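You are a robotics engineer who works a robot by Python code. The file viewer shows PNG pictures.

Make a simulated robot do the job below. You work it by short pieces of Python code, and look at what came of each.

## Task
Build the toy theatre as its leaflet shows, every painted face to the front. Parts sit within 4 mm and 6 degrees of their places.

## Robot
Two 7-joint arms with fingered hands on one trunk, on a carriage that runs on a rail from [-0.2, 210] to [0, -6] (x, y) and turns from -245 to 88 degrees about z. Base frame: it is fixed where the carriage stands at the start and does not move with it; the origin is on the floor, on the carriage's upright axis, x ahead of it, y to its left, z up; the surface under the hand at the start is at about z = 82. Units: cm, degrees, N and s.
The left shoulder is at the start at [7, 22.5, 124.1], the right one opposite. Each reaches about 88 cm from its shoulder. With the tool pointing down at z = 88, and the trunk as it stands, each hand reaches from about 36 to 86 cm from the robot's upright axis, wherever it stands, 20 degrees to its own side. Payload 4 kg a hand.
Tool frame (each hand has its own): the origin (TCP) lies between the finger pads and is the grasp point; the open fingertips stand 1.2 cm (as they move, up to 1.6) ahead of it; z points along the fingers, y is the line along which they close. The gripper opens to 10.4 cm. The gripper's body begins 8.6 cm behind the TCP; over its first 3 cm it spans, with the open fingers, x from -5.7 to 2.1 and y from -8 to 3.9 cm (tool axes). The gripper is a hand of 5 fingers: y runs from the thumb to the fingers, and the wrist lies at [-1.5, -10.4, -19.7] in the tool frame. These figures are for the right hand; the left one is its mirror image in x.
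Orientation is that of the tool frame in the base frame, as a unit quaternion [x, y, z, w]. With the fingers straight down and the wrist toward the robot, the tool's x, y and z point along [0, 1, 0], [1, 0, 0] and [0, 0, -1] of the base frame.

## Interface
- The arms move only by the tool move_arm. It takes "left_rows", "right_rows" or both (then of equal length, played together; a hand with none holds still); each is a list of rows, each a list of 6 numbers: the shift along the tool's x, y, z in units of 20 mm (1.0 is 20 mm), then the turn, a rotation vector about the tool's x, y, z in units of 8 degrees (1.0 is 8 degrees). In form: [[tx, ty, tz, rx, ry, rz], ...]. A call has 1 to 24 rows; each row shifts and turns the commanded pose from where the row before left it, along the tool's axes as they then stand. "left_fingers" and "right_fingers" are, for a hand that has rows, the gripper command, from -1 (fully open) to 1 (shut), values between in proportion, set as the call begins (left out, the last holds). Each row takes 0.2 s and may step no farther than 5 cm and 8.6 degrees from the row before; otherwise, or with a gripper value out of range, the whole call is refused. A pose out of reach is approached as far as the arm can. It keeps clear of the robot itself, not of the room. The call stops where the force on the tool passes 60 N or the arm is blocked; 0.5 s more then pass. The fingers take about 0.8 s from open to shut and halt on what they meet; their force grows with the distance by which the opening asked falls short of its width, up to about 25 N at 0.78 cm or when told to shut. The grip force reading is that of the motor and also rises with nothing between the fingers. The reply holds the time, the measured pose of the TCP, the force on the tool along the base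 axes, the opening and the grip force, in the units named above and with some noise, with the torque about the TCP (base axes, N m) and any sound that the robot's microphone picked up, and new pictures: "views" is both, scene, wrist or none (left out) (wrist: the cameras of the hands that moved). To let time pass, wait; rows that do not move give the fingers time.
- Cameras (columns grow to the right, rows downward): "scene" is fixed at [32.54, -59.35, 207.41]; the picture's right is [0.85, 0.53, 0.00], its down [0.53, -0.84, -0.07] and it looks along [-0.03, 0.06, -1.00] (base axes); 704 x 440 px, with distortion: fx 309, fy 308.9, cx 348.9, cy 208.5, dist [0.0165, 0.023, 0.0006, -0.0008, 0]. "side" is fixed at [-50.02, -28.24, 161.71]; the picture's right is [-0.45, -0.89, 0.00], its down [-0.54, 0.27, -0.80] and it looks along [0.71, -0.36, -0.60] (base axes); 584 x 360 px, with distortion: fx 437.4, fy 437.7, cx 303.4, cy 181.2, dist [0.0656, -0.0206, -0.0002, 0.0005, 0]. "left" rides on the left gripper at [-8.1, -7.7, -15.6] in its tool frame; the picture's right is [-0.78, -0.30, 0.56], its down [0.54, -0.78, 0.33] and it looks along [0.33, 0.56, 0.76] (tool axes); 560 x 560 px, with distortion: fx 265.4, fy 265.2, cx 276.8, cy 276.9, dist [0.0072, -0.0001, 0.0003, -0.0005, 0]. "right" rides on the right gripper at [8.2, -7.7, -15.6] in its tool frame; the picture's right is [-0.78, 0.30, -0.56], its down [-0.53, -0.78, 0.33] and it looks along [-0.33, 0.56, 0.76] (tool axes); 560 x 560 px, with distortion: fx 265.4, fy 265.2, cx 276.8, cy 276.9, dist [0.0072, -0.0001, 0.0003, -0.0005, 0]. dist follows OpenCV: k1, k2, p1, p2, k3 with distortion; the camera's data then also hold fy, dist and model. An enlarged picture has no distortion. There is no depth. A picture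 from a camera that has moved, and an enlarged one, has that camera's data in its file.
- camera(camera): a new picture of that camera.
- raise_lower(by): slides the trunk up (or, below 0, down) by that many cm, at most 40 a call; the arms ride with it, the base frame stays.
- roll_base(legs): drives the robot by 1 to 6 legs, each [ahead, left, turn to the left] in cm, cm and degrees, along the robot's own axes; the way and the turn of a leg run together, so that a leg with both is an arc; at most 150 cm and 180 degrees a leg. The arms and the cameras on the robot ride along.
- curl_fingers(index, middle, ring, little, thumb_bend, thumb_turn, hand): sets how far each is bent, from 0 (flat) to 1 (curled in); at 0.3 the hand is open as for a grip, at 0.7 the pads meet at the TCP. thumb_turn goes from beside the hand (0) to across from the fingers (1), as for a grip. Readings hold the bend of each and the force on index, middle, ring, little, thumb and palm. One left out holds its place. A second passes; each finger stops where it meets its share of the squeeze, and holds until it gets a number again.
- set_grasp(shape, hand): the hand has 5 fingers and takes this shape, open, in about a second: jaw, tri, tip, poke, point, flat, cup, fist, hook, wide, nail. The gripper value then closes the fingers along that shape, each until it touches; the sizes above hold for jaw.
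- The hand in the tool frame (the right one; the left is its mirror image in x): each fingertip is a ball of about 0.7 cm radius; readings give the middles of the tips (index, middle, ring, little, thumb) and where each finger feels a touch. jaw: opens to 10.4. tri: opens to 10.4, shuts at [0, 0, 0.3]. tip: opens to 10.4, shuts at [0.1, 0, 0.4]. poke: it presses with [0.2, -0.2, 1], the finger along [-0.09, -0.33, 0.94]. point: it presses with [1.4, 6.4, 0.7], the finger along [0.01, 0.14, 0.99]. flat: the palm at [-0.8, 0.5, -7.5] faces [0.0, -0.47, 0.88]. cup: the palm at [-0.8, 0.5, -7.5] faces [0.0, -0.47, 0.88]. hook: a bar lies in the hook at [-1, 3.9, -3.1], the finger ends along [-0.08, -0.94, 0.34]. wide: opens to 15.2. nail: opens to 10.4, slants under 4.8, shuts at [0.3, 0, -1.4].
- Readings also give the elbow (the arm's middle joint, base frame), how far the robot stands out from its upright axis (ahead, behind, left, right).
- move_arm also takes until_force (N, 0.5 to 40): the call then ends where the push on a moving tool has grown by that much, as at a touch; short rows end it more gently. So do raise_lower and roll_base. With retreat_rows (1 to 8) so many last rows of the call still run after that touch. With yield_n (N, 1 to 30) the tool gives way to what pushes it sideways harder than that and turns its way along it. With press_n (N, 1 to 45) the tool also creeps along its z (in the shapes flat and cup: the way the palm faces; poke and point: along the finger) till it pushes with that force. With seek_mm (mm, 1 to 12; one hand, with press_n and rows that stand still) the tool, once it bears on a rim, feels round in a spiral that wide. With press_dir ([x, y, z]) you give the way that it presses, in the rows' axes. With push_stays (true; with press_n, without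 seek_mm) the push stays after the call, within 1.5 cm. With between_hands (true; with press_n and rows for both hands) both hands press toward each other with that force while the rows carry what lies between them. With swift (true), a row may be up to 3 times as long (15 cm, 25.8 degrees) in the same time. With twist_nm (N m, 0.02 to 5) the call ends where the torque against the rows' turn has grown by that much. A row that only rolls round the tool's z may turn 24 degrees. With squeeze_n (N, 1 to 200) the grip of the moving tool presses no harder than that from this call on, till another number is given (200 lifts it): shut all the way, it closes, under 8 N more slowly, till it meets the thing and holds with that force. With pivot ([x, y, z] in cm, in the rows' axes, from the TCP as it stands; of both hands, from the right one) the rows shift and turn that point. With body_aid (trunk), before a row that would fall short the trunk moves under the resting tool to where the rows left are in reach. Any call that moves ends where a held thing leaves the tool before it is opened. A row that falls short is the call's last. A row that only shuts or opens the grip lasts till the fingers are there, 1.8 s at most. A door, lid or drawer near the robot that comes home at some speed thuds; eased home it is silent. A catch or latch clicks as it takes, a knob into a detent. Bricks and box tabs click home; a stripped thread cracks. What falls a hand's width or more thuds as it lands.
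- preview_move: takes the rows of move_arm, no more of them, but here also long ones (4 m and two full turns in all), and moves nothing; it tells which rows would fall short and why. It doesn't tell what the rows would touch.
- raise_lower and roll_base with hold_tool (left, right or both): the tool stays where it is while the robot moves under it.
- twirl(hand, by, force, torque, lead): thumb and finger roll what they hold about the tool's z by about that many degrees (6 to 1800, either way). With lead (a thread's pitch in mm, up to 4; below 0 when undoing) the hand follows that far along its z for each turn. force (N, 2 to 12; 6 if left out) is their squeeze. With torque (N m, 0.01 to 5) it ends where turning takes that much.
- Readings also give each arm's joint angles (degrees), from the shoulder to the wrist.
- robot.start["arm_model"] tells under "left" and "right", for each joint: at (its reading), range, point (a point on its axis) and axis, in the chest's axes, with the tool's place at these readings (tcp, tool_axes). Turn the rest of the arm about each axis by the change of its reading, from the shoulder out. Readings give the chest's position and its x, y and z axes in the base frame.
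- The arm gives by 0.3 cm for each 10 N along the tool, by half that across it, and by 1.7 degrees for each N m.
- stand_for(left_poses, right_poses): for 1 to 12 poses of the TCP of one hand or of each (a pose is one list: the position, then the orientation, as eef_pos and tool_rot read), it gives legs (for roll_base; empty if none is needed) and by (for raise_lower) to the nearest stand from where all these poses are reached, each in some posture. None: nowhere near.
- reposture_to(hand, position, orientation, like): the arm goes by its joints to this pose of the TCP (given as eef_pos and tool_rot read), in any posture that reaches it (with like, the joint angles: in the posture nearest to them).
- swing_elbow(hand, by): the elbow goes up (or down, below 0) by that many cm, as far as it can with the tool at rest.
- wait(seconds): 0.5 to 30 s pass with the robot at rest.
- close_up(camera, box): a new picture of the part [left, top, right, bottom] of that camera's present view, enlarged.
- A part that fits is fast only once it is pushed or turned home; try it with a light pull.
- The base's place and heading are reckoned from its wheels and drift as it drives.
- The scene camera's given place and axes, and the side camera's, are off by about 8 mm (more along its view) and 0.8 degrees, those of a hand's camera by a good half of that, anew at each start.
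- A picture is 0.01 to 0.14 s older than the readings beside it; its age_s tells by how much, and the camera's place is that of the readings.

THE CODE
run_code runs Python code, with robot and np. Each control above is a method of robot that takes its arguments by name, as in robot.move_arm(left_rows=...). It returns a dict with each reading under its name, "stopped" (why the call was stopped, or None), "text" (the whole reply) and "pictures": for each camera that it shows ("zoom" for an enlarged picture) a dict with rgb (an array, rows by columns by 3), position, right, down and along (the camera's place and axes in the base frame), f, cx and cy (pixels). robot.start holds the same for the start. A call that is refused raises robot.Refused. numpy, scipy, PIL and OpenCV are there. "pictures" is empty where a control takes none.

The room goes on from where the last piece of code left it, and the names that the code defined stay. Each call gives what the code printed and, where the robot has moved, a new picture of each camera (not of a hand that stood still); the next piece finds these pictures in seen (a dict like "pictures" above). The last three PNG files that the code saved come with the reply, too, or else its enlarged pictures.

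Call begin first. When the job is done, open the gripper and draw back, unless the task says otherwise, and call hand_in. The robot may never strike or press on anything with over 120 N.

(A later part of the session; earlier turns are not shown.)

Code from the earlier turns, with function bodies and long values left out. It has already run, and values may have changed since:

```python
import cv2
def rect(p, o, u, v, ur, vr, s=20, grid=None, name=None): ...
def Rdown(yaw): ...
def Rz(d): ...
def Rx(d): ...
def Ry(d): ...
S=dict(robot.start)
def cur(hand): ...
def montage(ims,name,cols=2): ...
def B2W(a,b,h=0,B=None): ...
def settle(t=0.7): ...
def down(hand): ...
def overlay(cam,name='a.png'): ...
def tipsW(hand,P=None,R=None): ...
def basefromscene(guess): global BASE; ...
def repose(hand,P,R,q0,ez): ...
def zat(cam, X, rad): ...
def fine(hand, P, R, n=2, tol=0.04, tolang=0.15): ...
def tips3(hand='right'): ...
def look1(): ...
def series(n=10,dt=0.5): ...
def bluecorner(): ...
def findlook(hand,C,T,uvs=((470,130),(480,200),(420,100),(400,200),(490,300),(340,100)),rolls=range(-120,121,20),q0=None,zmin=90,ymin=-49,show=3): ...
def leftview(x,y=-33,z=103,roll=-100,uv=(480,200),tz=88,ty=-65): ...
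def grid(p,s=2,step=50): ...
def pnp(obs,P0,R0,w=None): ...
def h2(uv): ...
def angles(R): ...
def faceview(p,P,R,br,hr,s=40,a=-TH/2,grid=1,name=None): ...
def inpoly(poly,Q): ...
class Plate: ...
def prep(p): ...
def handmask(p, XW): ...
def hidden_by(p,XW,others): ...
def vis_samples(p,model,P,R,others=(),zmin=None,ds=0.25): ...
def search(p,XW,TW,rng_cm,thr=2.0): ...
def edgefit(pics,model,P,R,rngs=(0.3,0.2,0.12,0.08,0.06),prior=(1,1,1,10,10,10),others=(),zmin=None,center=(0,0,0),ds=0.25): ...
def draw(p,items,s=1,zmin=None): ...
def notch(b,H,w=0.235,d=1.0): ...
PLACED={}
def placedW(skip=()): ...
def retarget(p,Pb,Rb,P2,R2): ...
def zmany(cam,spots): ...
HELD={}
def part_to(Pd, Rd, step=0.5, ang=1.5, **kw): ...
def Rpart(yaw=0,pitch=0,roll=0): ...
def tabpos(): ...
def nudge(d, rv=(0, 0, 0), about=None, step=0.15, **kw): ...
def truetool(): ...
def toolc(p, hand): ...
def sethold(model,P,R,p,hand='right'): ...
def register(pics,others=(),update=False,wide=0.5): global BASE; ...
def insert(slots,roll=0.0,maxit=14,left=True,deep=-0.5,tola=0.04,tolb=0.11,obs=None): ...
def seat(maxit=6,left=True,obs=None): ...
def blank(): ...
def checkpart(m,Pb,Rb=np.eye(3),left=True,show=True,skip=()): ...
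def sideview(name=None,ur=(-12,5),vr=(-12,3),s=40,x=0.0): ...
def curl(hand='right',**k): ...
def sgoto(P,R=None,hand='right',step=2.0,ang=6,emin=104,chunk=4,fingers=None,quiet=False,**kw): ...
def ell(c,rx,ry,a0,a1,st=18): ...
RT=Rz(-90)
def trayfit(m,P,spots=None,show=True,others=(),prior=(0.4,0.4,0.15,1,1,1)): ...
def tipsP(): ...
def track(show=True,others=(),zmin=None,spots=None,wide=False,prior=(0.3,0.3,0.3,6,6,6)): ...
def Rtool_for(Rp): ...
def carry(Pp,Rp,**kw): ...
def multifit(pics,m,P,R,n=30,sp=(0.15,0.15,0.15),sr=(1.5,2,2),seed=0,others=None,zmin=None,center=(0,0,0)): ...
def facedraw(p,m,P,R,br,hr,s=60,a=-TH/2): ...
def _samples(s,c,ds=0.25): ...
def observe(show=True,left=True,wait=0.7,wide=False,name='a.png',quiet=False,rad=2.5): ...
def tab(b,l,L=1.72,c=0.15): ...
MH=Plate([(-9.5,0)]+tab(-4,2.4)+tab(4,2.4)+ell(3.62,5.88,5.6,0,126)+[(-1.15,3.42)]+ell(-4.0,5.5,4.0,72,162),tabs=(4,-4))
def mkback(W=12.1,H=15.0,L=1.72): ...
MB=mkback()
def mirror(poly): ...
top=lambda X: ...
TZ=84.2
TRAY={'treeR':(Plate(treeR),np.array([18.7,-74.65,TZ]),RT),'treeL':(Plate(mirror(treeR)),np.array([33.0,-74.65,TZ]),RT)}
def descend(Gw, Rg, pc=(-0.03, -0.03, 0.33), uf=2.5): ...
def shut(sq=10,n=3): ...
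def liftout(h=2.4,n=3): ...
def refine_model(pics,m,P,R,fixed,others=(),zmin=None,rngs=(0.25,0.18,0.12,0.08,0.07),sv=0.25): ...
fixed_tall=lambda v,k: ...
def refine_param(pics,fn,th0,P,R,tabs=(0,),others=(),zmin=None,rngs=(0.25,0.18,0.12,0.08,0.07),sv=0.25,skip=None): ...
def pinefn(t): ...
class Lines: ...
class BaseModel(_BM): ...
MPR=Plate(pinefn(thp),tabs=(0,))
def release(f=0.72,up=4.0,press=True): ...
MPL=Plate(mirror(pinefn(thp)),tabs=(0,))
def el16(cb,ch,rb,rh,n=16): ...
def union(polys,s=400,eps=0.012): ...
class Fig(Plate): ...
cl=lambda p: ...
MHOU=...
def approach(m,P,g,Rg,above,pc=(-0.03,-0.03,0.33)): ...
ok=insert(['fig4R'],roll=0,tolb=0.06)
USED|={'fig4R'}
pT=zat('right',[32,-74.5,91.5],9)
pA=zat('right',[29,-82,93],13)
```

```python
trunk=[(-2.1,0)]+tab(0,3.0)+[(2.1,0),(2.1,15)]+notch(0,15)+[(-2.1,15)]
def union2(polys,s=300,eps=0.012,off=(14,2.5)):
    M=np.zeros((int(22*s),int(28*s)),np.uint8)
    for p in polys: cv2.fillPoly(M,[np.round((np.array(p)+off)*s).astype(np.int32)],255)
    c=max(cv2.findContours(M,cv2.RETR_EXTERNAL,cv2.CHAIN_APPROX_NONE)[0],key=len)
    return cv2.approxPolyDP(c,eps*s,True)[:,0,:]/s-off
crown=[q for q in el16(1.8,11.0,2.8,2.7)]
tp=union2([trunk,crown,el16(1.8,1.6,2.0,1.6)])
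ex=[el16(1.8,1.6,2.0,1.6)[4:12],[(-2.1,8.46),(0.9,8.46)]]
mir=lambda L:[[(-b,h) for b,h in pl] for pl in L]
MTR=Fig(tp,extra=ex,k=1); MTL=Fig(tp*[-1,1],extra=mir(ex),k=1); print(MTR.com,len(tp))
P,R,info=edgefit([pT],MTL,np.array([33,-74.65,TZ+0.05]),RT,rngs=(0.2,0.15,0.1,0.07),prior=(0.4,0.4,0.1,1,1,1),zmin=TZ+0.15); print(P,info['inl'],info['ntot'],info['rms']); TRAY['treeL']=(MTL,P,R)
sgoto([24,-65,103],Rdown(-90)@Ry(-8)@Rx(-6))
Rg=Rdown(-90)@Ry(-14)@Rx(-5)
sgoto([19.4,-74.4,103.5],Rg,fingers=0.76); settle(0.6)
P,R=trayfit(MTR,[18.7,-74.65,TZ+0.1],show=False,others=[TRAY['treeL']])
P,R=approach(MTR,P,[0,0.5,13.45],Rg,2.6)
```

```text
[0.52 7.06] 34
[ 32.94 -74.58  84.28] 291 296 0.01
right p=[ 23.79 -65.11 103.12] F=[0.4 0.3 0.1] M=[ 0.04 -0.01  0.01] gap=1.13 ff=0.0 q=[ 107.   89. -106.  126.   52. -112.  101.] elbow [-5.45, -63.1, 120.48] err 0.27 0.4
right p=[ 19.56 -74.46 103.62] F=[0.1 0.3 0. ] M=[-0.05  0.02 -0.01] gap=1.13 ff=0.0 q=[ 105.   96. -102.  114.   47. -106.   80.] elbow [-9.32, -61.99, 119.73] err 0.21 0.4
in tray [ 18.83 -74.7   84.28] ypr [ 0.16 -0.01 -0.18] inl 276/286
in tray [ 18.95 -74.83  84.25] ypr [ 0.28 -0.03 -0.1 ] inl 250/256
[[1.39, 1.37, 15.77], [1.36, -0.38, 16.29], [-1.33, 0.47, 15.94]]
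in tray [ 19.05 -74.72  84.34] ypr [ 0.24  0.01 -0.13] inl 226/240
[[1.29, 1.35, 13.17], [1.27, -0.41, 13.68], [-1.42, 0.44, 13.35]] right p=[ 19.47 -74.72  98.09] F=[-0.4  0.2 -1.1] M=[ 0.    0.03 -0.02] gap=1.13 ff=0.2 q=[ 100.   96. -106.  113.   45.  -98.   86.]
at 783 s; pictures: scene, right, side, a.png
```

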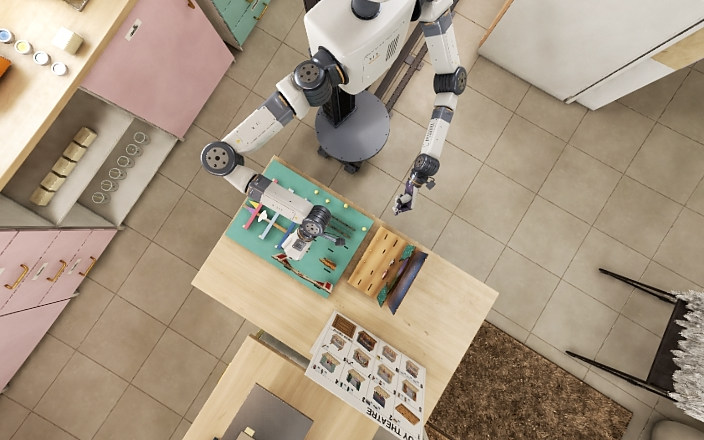

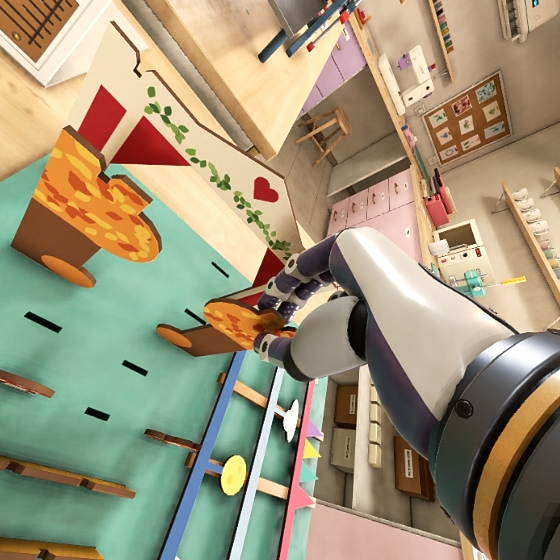

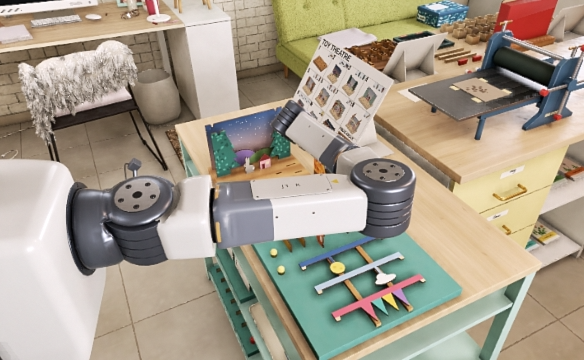

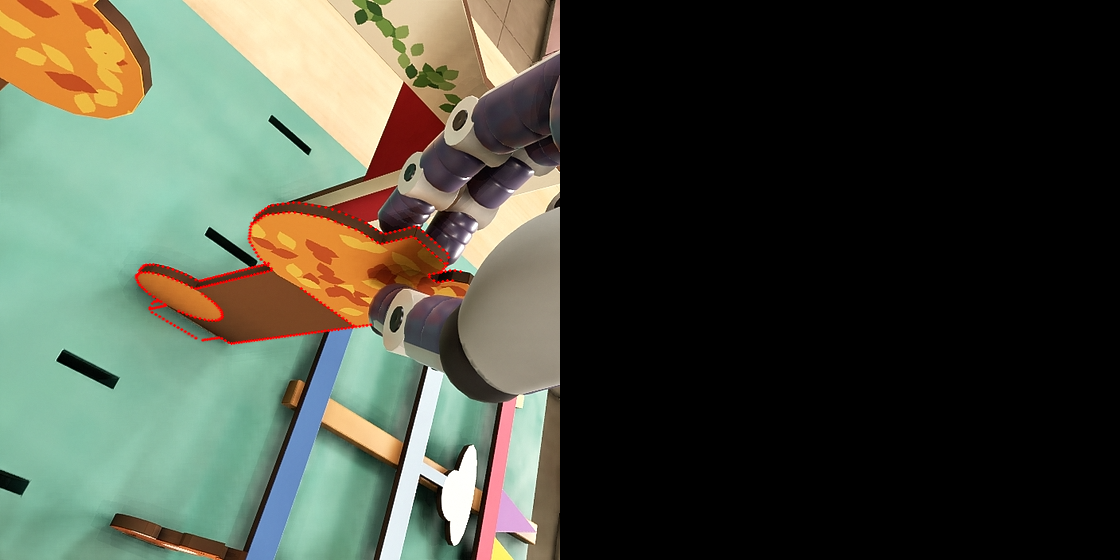

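```python
shut(10)
P,R=track(show=False)
liftout(2.7)
P,R=track(show=False); print(np.round(tipsP()[[0,1,4]],2).tolist())
assert HELD['info']['inl']>0.6*HELD['info']['ntot'] and P[2]>86.5
carry([20,-70.7,88.3],RT)
carry([40,-70.5,88.8],RT)
carry([44,-72,88.8],Rz(-45))
carry([47,-74,88.6],Rz(-5))
carry(B2W(-3.0,-10,3.0),Rpart())
print(leftview(48.5,-35,101,uv=(410,200),ty=-70))
P,R=observe()
```

```text
idx [0.9  0.67 0.39] mid [-0.77  0.68  0.33] th [ 0.02 -0.69  0.35] f [4.3 4.8 8.9] gap 0.01 right p=[ 19.46 -74.7   98.03] F=[-0.9  0.3 -0.4] M=[0.04 0.   0.  ] gap=0.01 ff=9.8 q=[ 100.   96. -106.  113.   45.  -98.   86.]
part [ 19.02 -74.67  84.38] ypr(tray) [ 0.4  -0.17 -0.21] inl 222/260
idx [0.9  0.67 0.39] mid [-0.77  0.68  0.33] th [ 0.02 -0.69  0.35] f [4.2 4.6 8.9] gap 0.01 right p=[ 19.62 -74.6  100.66] F=[-0.1 -0.5  0. ] M=[ 0.02 -0.03 -0.03] gap=0.01 ff=10.0 q=[ 101.   96. -102.  113.   46. -101.   83.]
part [ 19.1  -74.62  87.15] ypr(tray) [ 0.38  0.12 -0.06] inl 246/260
[[0.72, 1.31, 13.03], [0.72, -0.3, 13.48], [-0.65, 0.44, 13.16]]
right p=[ 20.5  -70.88 101.96] F=[0.5 0.7 0.4] M=[-0.01  0.   -0.01] gap=0.01 ff=9.8 q=[ 101.   94. -101.  119.   48. -107.   88.] elbow [-8.35, -62.35, 119.86] err 0.20 0.3
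right p=[ 40.61 -70.55 102.17] F=[ 0.6  0.1 -0.1] M=[ 0.02 -0.01  0.  ] gap=0.01 ff=10.2 q=[ 100.   59. -104.   84.   56. -103.   92.] elbow [11.88, -61.8, 123.19] err 0.22 0.4
right p=[ 44.22 -71.59 102.52] F=[ 1.2  0.5 -0.3] M=[0.06 0.02 0.02] gap=0.01 ff=9.9 q=[ 100.   69. -102.   93.   51.  -73.   55.] elbow [5.94, -63.19, 122.56] err 0.23 0.3
right p=[ 47.25 -73.54 102.03] F=[-0.2 -0.3 -0.4] M=[ 0.02 -0.01  0.01] gap=0.01 ff=10.4 q=[  98.   73. -100.   81.   80.  -45.   -2.] elbow [3.99, -63.57, 121.72] err 0.24 0.4
right p=[ 49.91 -74.27 100.93] F=[ 0.5 -0.4 -0.7] M=[ 0.   -0.01  0.  ] gap=0.01 ff=9.3 q=[ 94.  68. -98.  71.  92. -43. -18.] elbow [7.22, -62.72, 121.46] err 0.10 0.3
left p=[ 42.24 -46.65  86.97] F=[ 0.1  0.4 -0.1] M=[ 0.01 -0.02 -0.02] gap=9.61 ff=0.0 q=[ 46.  -2. -69.  68.  64. -34.  90.] err 0.26 cm 0.5 deg
True
base [ 52.68 -64.99  84.42   1.22] inl r 210/215 l 399/474 off [-0.04 -0.03  0.07]
part [-2.78 -9.72  2.82] ypr [ 1.43 -1.11  0.91] inl 640/715 tabs [array([-2.75, -9.7 ,  1.1 ])] TCP in part [ 0.08  0.55 13.62]
at 802 s; pictures: scene, right, left, side, a.png
```

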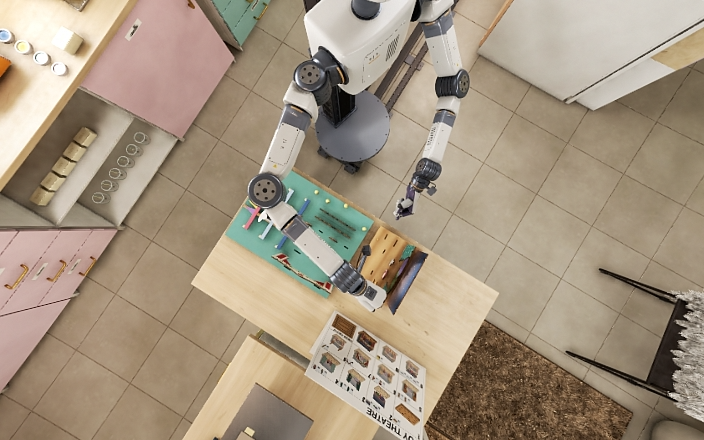

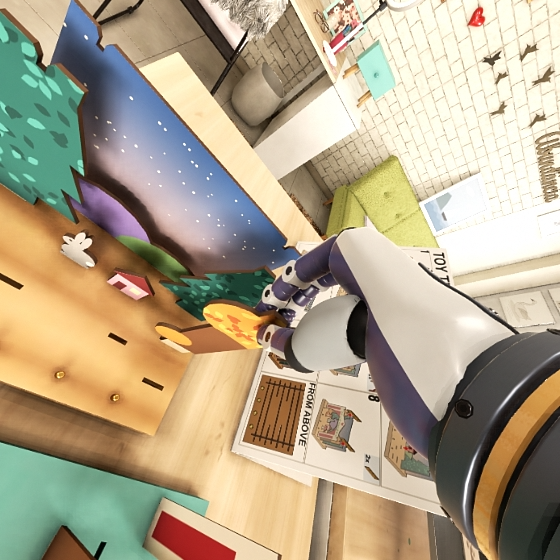

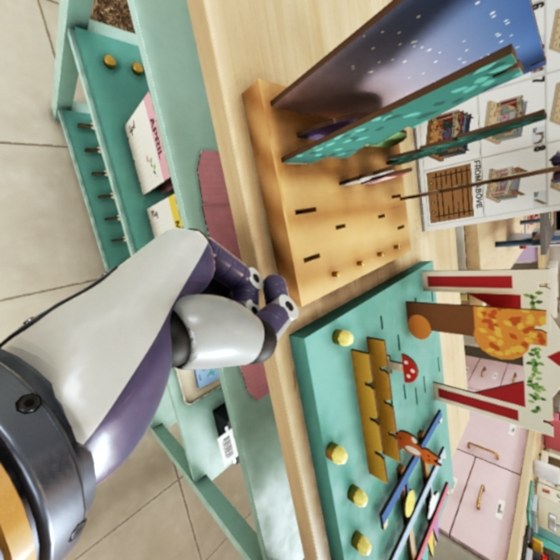

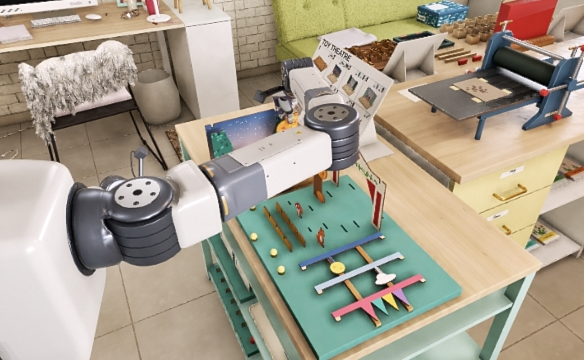

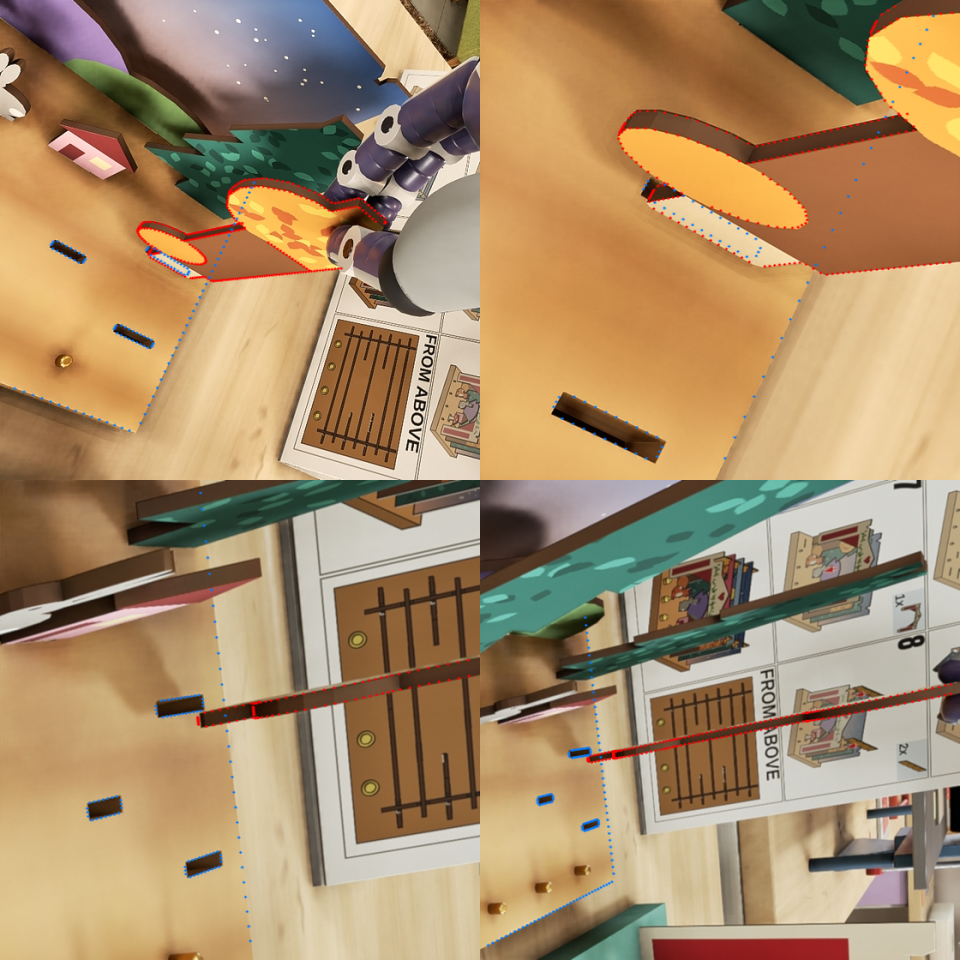

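```python
r=part_to(B2W(-2.25,-10,2.3),Rpart(),until_force=2.5)
P,R=observe(show=False)
ok=insert(['treeR'],roll=0,tolb=0.06); print(ok)
if ok: ok=seat(); print(ok)
P,R=observe()
```

```text
base [ 52.72 -64.92  84.43   1.11] inl r 273/273 l 394/442 off [-0.08 -0.09  0.06]
part [-2.16 -9.98  2.27] ypr [-1.6  -0.33  0.01] inl 654/735 tabs [array([-2.15, -9.98,  0.55])] TCP in part [ 0.02  0.57 13.66]
0 ea [-0.1] eb [-0.02] h [0.55] ypr [-1.6  -0.33  0.01] q 0.89 grip [ 0.02  0.57 13.66] F [ 0.9 -0.8 -0.2]
1 ea [-0.13] eb [0.13] h [0.18] ypr [-0.3  -1.07 -0.17] q 0.91 grip [ 0.06  0.56 13.62] F [-0.3 -0.4 -0.8]
2 ea [-0.06] eb [-0.07] h [0.12] ypr [-0.36 -0.39 -0.07] q 0.89 grip [ 0.01  0.59 13.7 ] F [-0.1 -0.8 -1. ]
3 ea [0.04] eb [-0.02] h [0.13] ypr [-0.32 -0.35 -0.22] q 0.88 grip [ 0.05  0.56 13.63] F [-0.1  0.1 -1.1]
4 ea [0.01] eb [0.01] h [0.14] ypr [ 0.37  0.01 -0.04] q 0.89 grip [-0.01  0.63 13.69] F [ 0.4  0.4 -0.4]
5 ea [0.01] eb [0.06] h [-0.21] ypr [ 0.43 -0.01 -0.17] q 0.90 grip [ 0.04  0.59 13.6 ] F [ 0.8  0.2 -0.1]
6 ea [0.] eb [0.08] h [-0.63] ypr [ 0.41 -0.03 -0.12] q 0.91 grip [ 0.02  0.61 13.65] F [ 0.4 -1.   0. ]
True
0 h [1.09] ypr [ 0.41 -0.03 -0.12] grip [ 0.02  0.61 13.65] F [ 0.4 -1.   0. ]
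1 h [0.42] ypr [ 0.45 -0.14 -0.05] grip [ 0.04  0.6  13.62] F [0.2 0.  0. ]
2 h [0.01] ypr [ 0.38  0.11 -0.4 ] grip [ 0.07  0.49 13.55] F [-0.1 -0.7 -0.1]
True
base [ 52.7  -64.9   84.61   1.36] inl r 209/210 l 377/423 off [-0.05 -0.12 -0.13]
part [ -2.26 -10.     0.01] ypr [ 0.36  0.03 -0.32] inl 594/689 tabs [array([ -2.26, -10.01,  -1.71])] TCP in part [ 0.03  0.52 13.6 ]
at 817 s; pictures: scene, right, side, a.png
```

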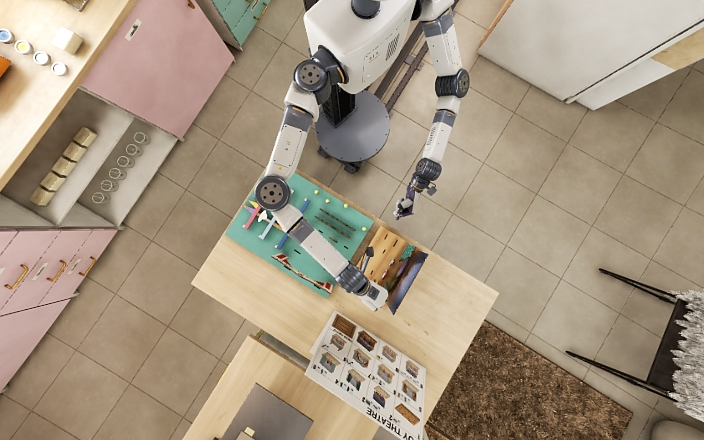

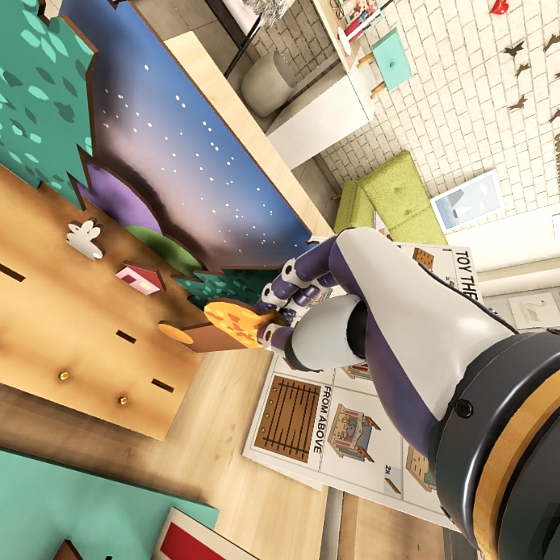

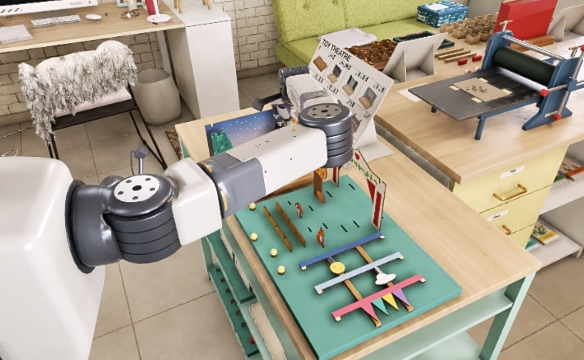

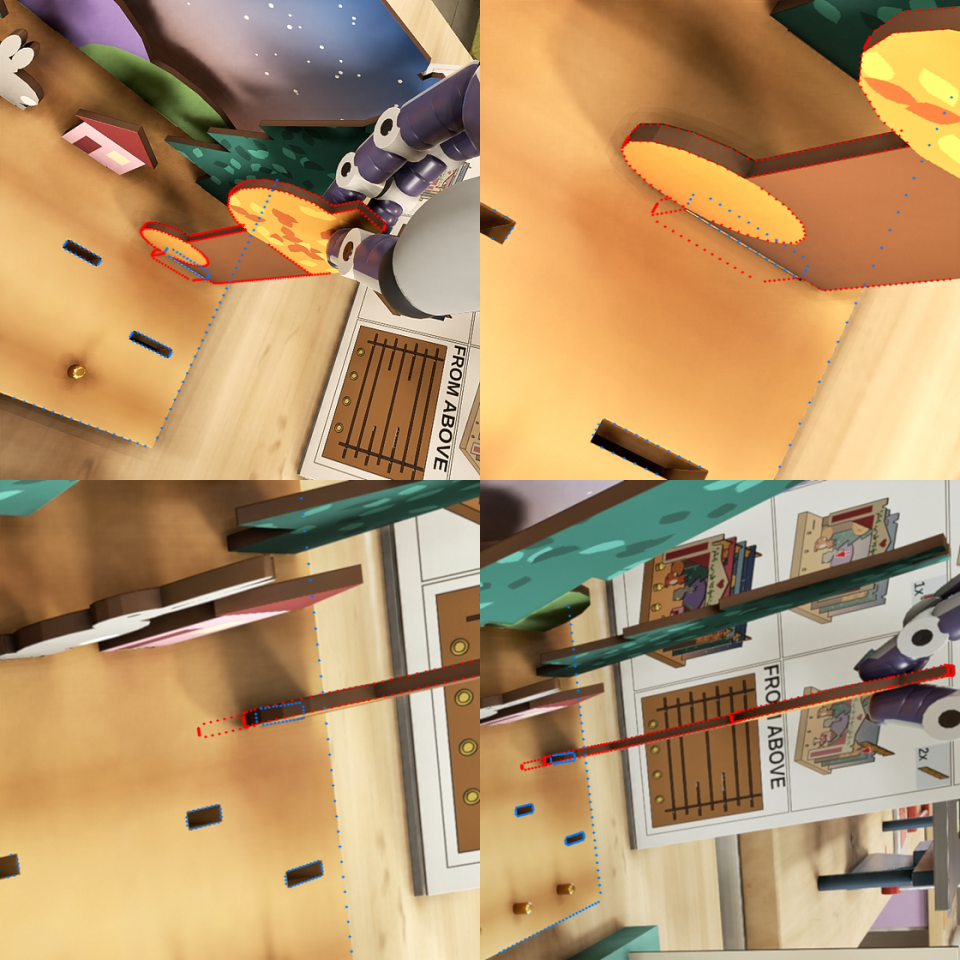

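```python
release(0.74,4.0)
USED|={'treeR'}
PLACED['treeR']=checkpart(MTR,[-2.25,-10,0],show=False)
sgoto([45,-72,104],Rdown(-25)@Ry(-12)@Rx(-5))
Rg=Rdown(-90)@Ry(-12)@Rx(-5)
sgoto([32.6,-74.4,103.2],Rg,fingers=0.76); settle(0.6)
P,R=trayfit(MTL,TRAY['treeL'][1],show=False)
P,R=approach(MTL,P,[0,-0.5,13.5],Rg,2.6)
```

```text
idx [0.84 1.31 0.37] mid [-0.99  1.4   0.37] th [-0.09 -1.53  0.27] f [0.1 0.  0. ] gap 1.39 right p=[ 50.67 -74.31  97.97] F=[0.1 0.  0.7] M=[0.02 0.   0.01] gap=1.39 ff=0.1 q=[ 91.  65. -98.  68.  91. -41. -18.]
right p=[ 50.68 -74.43 102.07] F=[-0.4  0.3 -0.4] M=[-0.01 -0.02  0.01] gap=1.39 ff=0.0 q=[ 94.  65. -96.  68.  90. -47. -18.]
base [ 52.66 -64.98  84.51   1.24] part [ -2.24 -10.01  -0.08] ypr [ 0.55  0.03 -0.37] inl 831/938
right p=[ 44.77 -72.12 104.13] F=[0.2 1.2 0.1] M=[0.01 0.04 0.03] gap=1.39 ff=0.2 q=[ 101.   75. -101.   92.   62.  -57.   31.] elbow [2.92, -63.51, 122.83] err 0.29 0.5
right p=[ 32.64 -74.26 103.  ] F=[-0.1  0.9 -0.4] M=[0.   0.01 0.04] gap=1.24 ff=0.0 q=[ 101.   74. -102.   95.   52. -102.   87.] elbow [2.91, -63.4, 122.47] err 0.25 0.5
in tray [ 32.9  -74.7   84.26] ypr [ 0.26 -0.01 -0.21] inl 294/299
in tray [ 33.02 -74.76  84.23] ypr [ 0.36 -0.16 -0.17] inl 258/265
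[[1.41, 0.47, 15.96], [1.39, -1.27, 16.33], [-1.31, -0.43, 16.0]]
in tray [ 32.97 -74.72  84.34] ypr [ 0.25  0.11 -0.07] inl 242/249
[[1.29, 0.52, 13.52], [1.27, -1.22, 13.9], [-1.43, -0.39, 13.56]] right p=[ 32.69 -74.72  98.29] F=[1.3 0.1 0.1] M=[-0.03 -0.01 -0.02] gap=1.24 ff=0.0 q=[  95.   74. -103.   94.   50.  -96.   91.]
at 833 s; pictures: scene, right, side, a.png
```

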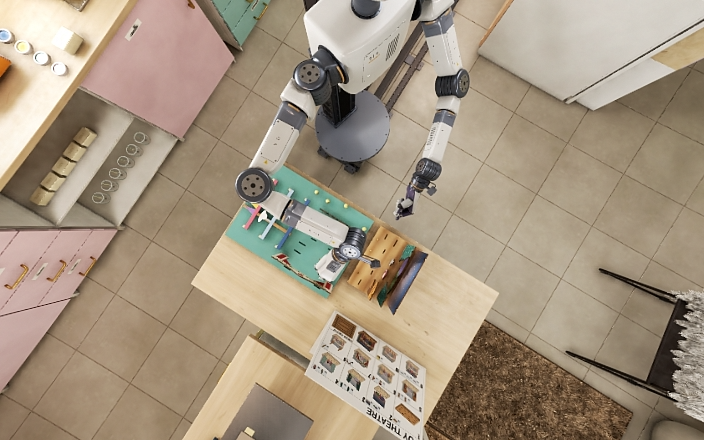

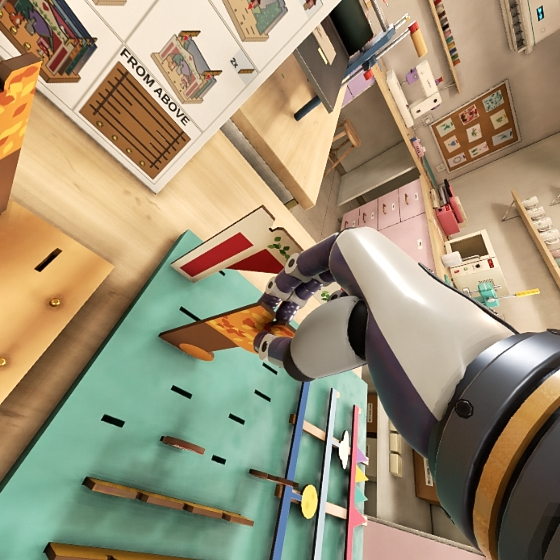

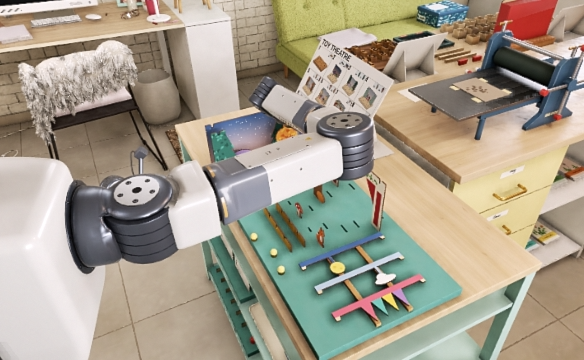

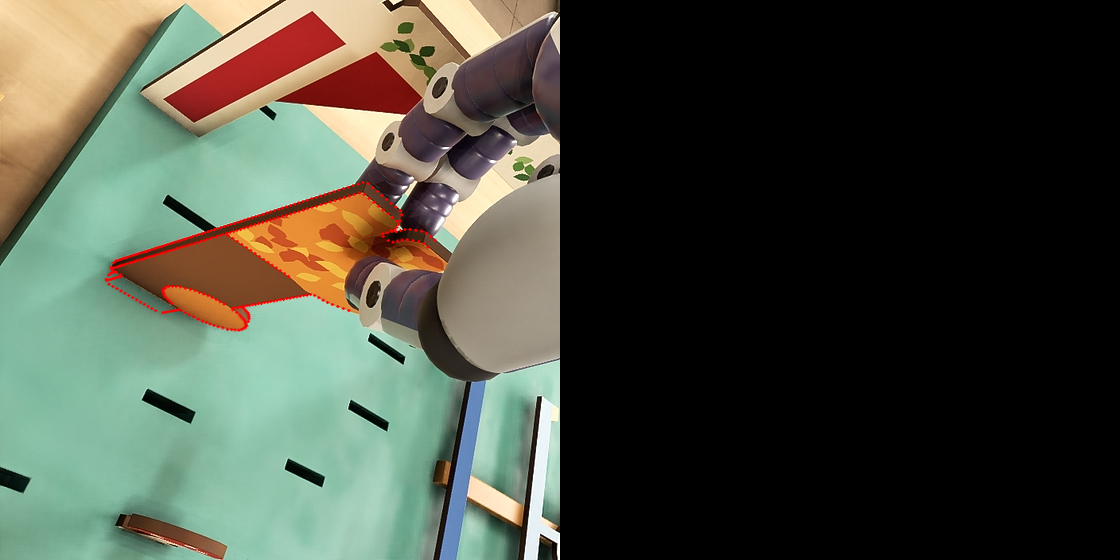

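```python
shut(10)
P,R=track(show=False)
liftout(2.7)
P,R=track(show=False); print(np.round(tipsP()[[0,1,4]],2).tolist())
assert HELD['info']['inl']>0.6*HELD['info']['ntot'] and P[2]>86.5
print(leftview(46.5,-30,99,uv=(410,200),ty=-58))
carry([35,-73.5,88.8],RT)
carry([41,-70,88.8],Rz(-75))
carry([44,-62,88.8],Rz(-20))
carry([46.5,-56,88.6],Rz(0))
carry(B2W(-3.0,10,3.0),Rpart())
P,R=observe()
```

```text
idx [0.83 0.7  0.4 ] mid [-0.81  0.69  0.42] th [-0.03 -0.65  0.27] f [4.1 4.5 8.7] gap 0.08 right p=[ 32.69 -74.72  98.29] F=[ 0.9 -0.4  0.6] M=[ 0.01  0.02 -0.01] gap=0.08 ff=9.1 q=[  95.   74. -103.   94.   50.  -96.   91.]
part [ 33.05 -74.69  84.47] ypr(tray) [-0.58 -0.07 -0.02] inl 249/275
idx [0.83 0.7  0.4 ] mid [-0.81  0.69  0.42] th [-0.03 -0.65  0.27] f [4.  4.6 8.6] gap 0.00 right p=[ 32.52 -74.74 100.95] F=[ 0.3 -0.4 -0.7] M=[0.02 0.01 0.  ] gap=0.00 ff=10.4 q=[  97.   74. -101.   95.   50.  -99.   89.]
part [ 33.08 -74.8   87.01] ypr(tray) [-0.41 -0.92  0.02] inl 256/274
[[0.77, 0.33, 13.33], [0.78, -1.28, 13.65], [-0.58, -0.52, 13.54]]
left p=[ 40.2  -41.17  84.93] F=[ 0.2 -0.1  0.4] M=[0. 0. 0.] gap=9.61 ff=0.0 q=[ 40.   7. -69.  80.  58. -35.  94.] err 0.13 cm 0.3 deg
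True
right p=[ 34.55 -73.41 102.75] F=[-0.2  0.1 -0.4] M=[-0.01  0.   -0.05] gap=0.00 ff=10.3 q=[  98.   71. -100.   93.   52. -101.   88.] elbow [4.94, -63.29, 122.63] err 0.18 0.5
right p=[ 40.77 -70.19 102.69] F=[-0.4 -0.6 -0.1] M=[ 0.    0.01 -0.01] gap=0.00 ff=9.7 q=[ 98.  66. -99.  92.  52. -94.  80.] elbow [8.03, -62.76, 122.55] err 0.17 0.5
right p=[ 43.81 -62.44 102.5 ] F=[-0.3 -0.4 -0.7] M=[ 0.02  0.06 -0.01] gap=0.05 ff=9.7 q=[ 101.   75. -100.  108.   57.  -64.   41.] elbow [2.29, -63.66, 121.99] err 0.17 0.3
right p=[ 46.64 -56.44 102.38] F=[0.2 0.2 0.7] M=[-0.02  0.02 -0.02] gap=0.05 ff=9.9 q=[ 99.  72. -99. 108.  66. -55.  24.] elbow [3.98, -63.5, 121.79] err 0.11 0.3
right p=[ 49.39 -55.42 101.45] F=[ 0.6 -0.3 -0.1] M=[ 0.    0.01 -0.01] gap=0.05 ff=9.6 q=[ 101.   67. -103.  104.   66.  -51.   25.] elbow [6.88, -63.06, 122.58] err 0.15 0.4
base [ 52.78 -64.89  84.49   1.25] inl r 384/393 l 463/561 off [-0.25 -0.06  0.07]
part [-2.98  9.68  3.03] ypr [-1.53 -0.49 -0.69] inl 693/733 tabs [array([-2.96,  9.65,  1.31])] TCP in part [-0.01 -0.38 13.88]
at 850 s; pictures: scene, right, left, side, a.png
```

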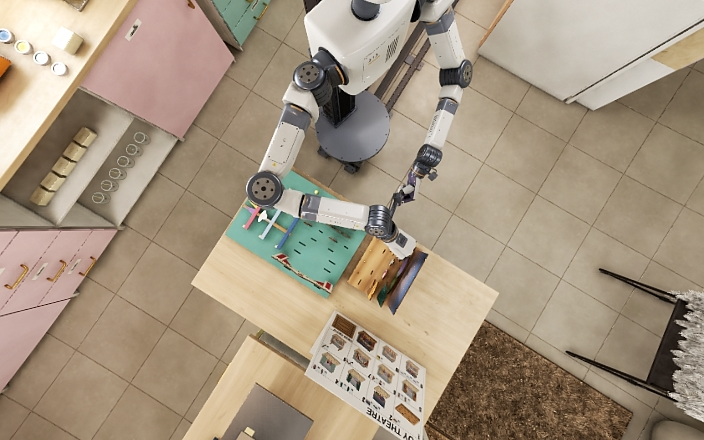

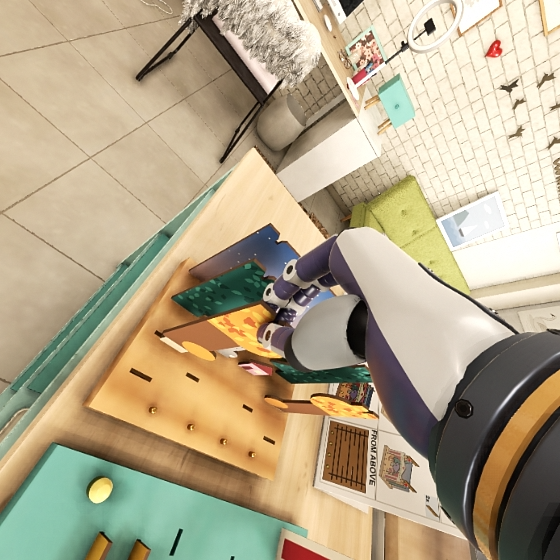

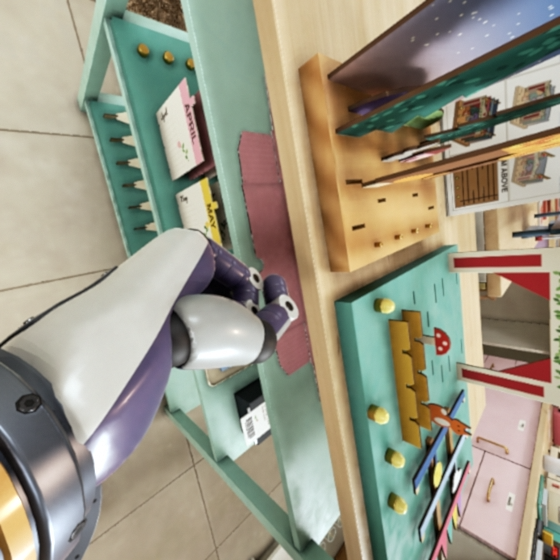

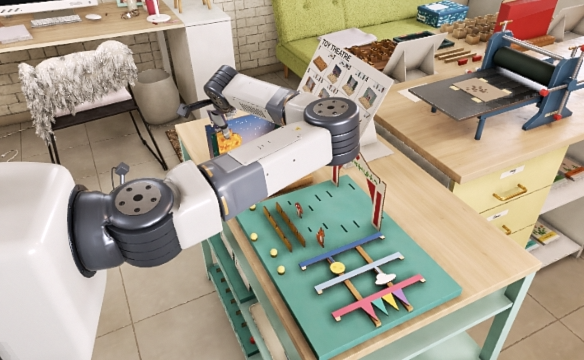

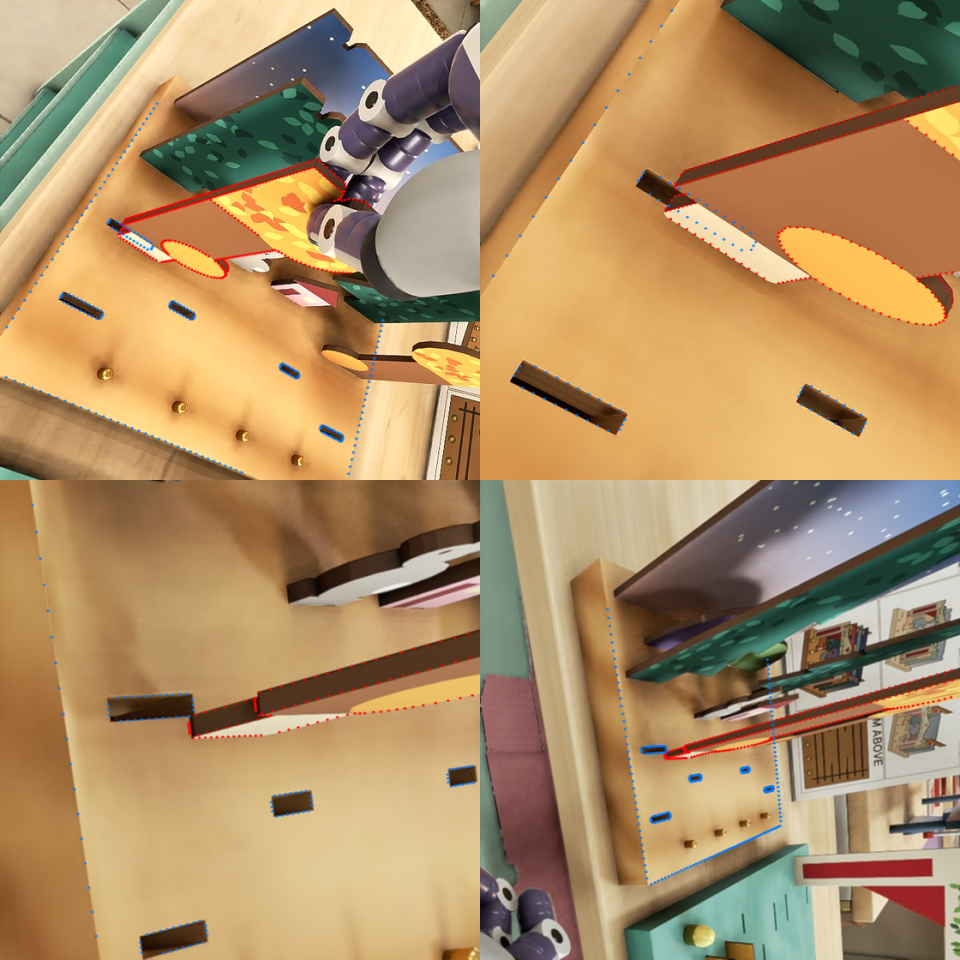

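```python
r=part_to(B2W(-2.25,10,2.3),Rpart(),until_force=2.5)
P,R=observe(show=False)
ok=insert(['treeL'],roll=0,tolb=0.06); print(ok)
if ok: ok=seat(); print(ok)
P,R=observe(show=not ok)
if ok:
    release(0.74,4.0); USED|={'treeL'}; PLACED['treeL']=checkpart(MTL,[-2.25,10,0])
```

```text
base [ 52.82 -64.85  84.54   1.2 ] inl r 389/404 l 395/504 off [-0.29 -0.11  0.01]
part [-2.38 10.33  2.35] ypr [2.85 0.2  1.39] inl 739/800 tabs [array([-2.39, 10.37,  0.63])] TCP in part [-0.01 -0.35 13.92]
0 ea [0.14] eb [-0.37] h [0.63] ypr [2.85 0.2  1.39] q 0.92 grip [-0.01 -0.35 13.92] F [ 0.4  0.  -0.5]
1 ea [-0.05] eb [-0.14] h [0.22] ypr [-0.7   0.23  0.75] q 0.90 grip [-0.01 -0.36 13.84] F [0.  0.9 0.5]
2 ea [-0.07] eb [0.07] h [0.14] ypr [-0.24  0.04  0.64] q 0.92 grip [-0.01 -0.37 13.94] F [-0.9  0.   1.4]
3 ea [-0.02] eb [0.] h [0.11] ypr [-0.24  0.07  0.65] q 0.90 grip [-0.02 -0.35 13.96] F [-0.1 -0.7 -0.3]
4 ea [0.02] eb [0.03] h [-0.25] ypr [-0.22  0.04  0.5 ] q 0.92 grip [ 0.   -0.38 13.93] F [-0.7 -0.8  0.2]
5 ea [0.01] eb [0.01] h [-0.66] ypr [-0.26 -0.1   0.32] q 0.91 grip [-0.   -0.37 13.94] F [ 0.3 -0.2 -0.8]
True
0 h [1.06] ypr [-0.26 -0.1   0.32] grip [-0.   -0.37 13.94] F [ 0.3 -0.2 -0.8]
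1 h [0.47] ypr [-0.31 -0.04 -0.26] grip [ 0.02 -0.4  13.91] F [0.1 0.4 0. ]
2 h [-0.03] ypr [-0.58  0.05 -0.42] grip [-0.01 -0.37 13.93] F [-0.2  0.6  1. ]
True
base [ 52.74 -65.03  84.61   1.1 ] inl r 392/404 l 387/503 off [-0.22  0.05 -0.07]
part [-2.25  9.93 -0.02] ypr [-0.59  0.04 -0.4 ] inl 561/607 tabs [array([-2.25,  9.92, -1.74])] TCP in part [-0.01 -0.37 13.94]
idx [0.94 1.42 0.37] mid [-0.9   1.43  0.42] th [-0.09 -1.53  0.31] f [0. 0. 0.] gap 1.42 right p=[ 50.32 -55.21  98.38] F=[ 0.7 -0.1 -1.3] M=[ 0.02  0.   -0.02] gap=1.42 ff=0.0 q=[  97.   65. -104.  102.   62.  -49.   28.]
right p=[ 50.25 -55.14 102.34] F=[-0.6  0.   0. ] M=[-0.01 -0.02 -0.01] gap=1.42 ff=0.1 q=[ 100.   65. -101.  103.   66.  -54.   25.]
base [ 52.71 -65.    84.41   1.16] part [-2.24  9.94 -0.08] ypr [-0.5  -0.03 -0.16] inl 873/927
at 868 s; pictures: scene, right, side, a.png
```

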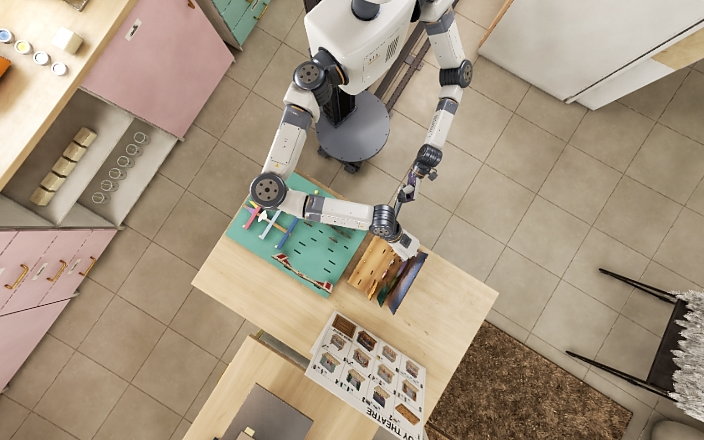

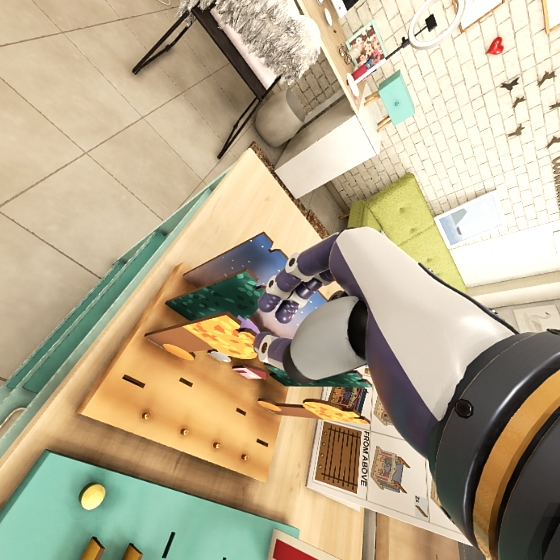

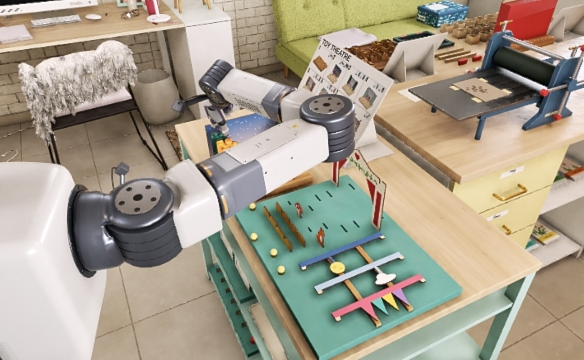

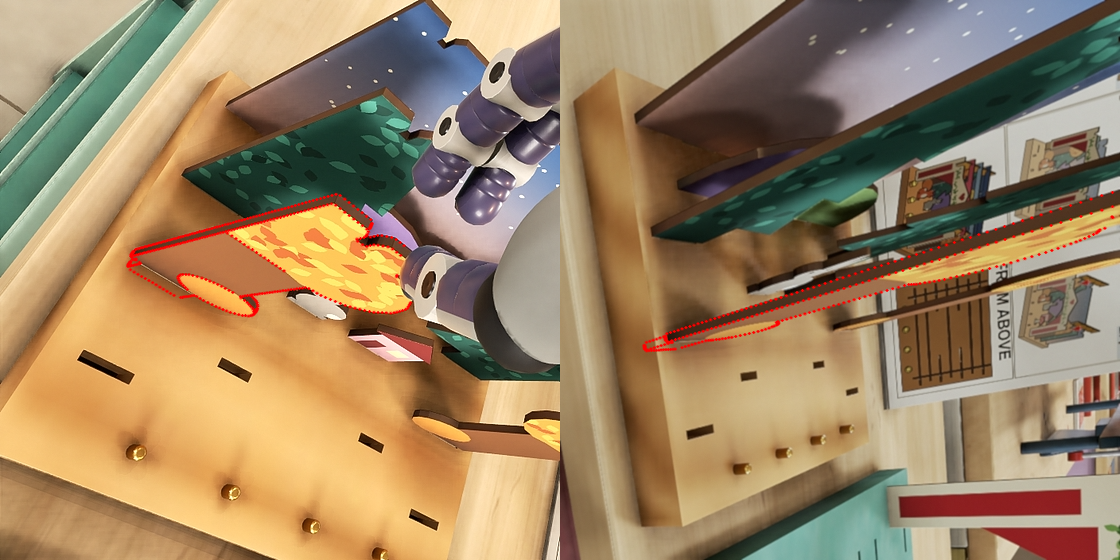

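```python
sgoto([42,-57,103],Rdown(0))
sgoto([40,-60,92],Rdown(0),fingers=0.92,squeeze_n=10); settle(1.0)
print(leftview(40,-32,100,uv=(440,200),tz=96,ty=-60)); settle(0.6)
Pt,Rt=cur('right'); print(np.array(S['right_fingertips']),S['right_bend'])
p=zat('left',Pt+Rt@[0,0,-6],9)
ims=[rect(p,Pt+Rt@[x,0,0],Rt[:,1],Rt[:,2],(-8,6),(-14,2),s=50,grid=1) for x in (1.2,-2.5)]
montage(ims,'a.png')
```

```text
right p=[ 41.98 -57.01 103.04] F=[-0.7 -0.8  0.4] M=[0.01 0.01 0.  ] gap=1.43 ff=0.0 q=[101.  80. -98. 108.  83. -56.  15.] elbow [-0.23, -63.69, 121.31] err 0.05 0.4
right p=[ 39.94 -60.19  92.  ] F=[-0.3 -0.1 -0.5] M=[-0.01 -0.04  0.  ] gap=0.43 ff=0.0 q=[  88.   82. -102.  104.   80.  -40.   10.] elbow [-1.36, -63.42, 119.68] err 0.20 0.3
left p=[ 32.68 -45.32  88.42] F=[0.3 0.2 0.4] M=[-0.02  0.01 -0.04] gap=9.61 ff=0.0 q=[ 31.   0. -66.  86.  43. -33. 106.] err 0.14 cm 0.4 deg
True
[[ 0.85  0.89  0.34]
 [-0.97  0.84  0.43]
 [-2.55 -0.66 -5.53]
 [-3.61 -0.87 -6.2 ]
 [ 0.01 -0.98  0.27]] [0.68, 0.68, 0.95, 0.96, 0.68, 1.0]
at 876 s; pictures: scene, right, left, side, a.png
```

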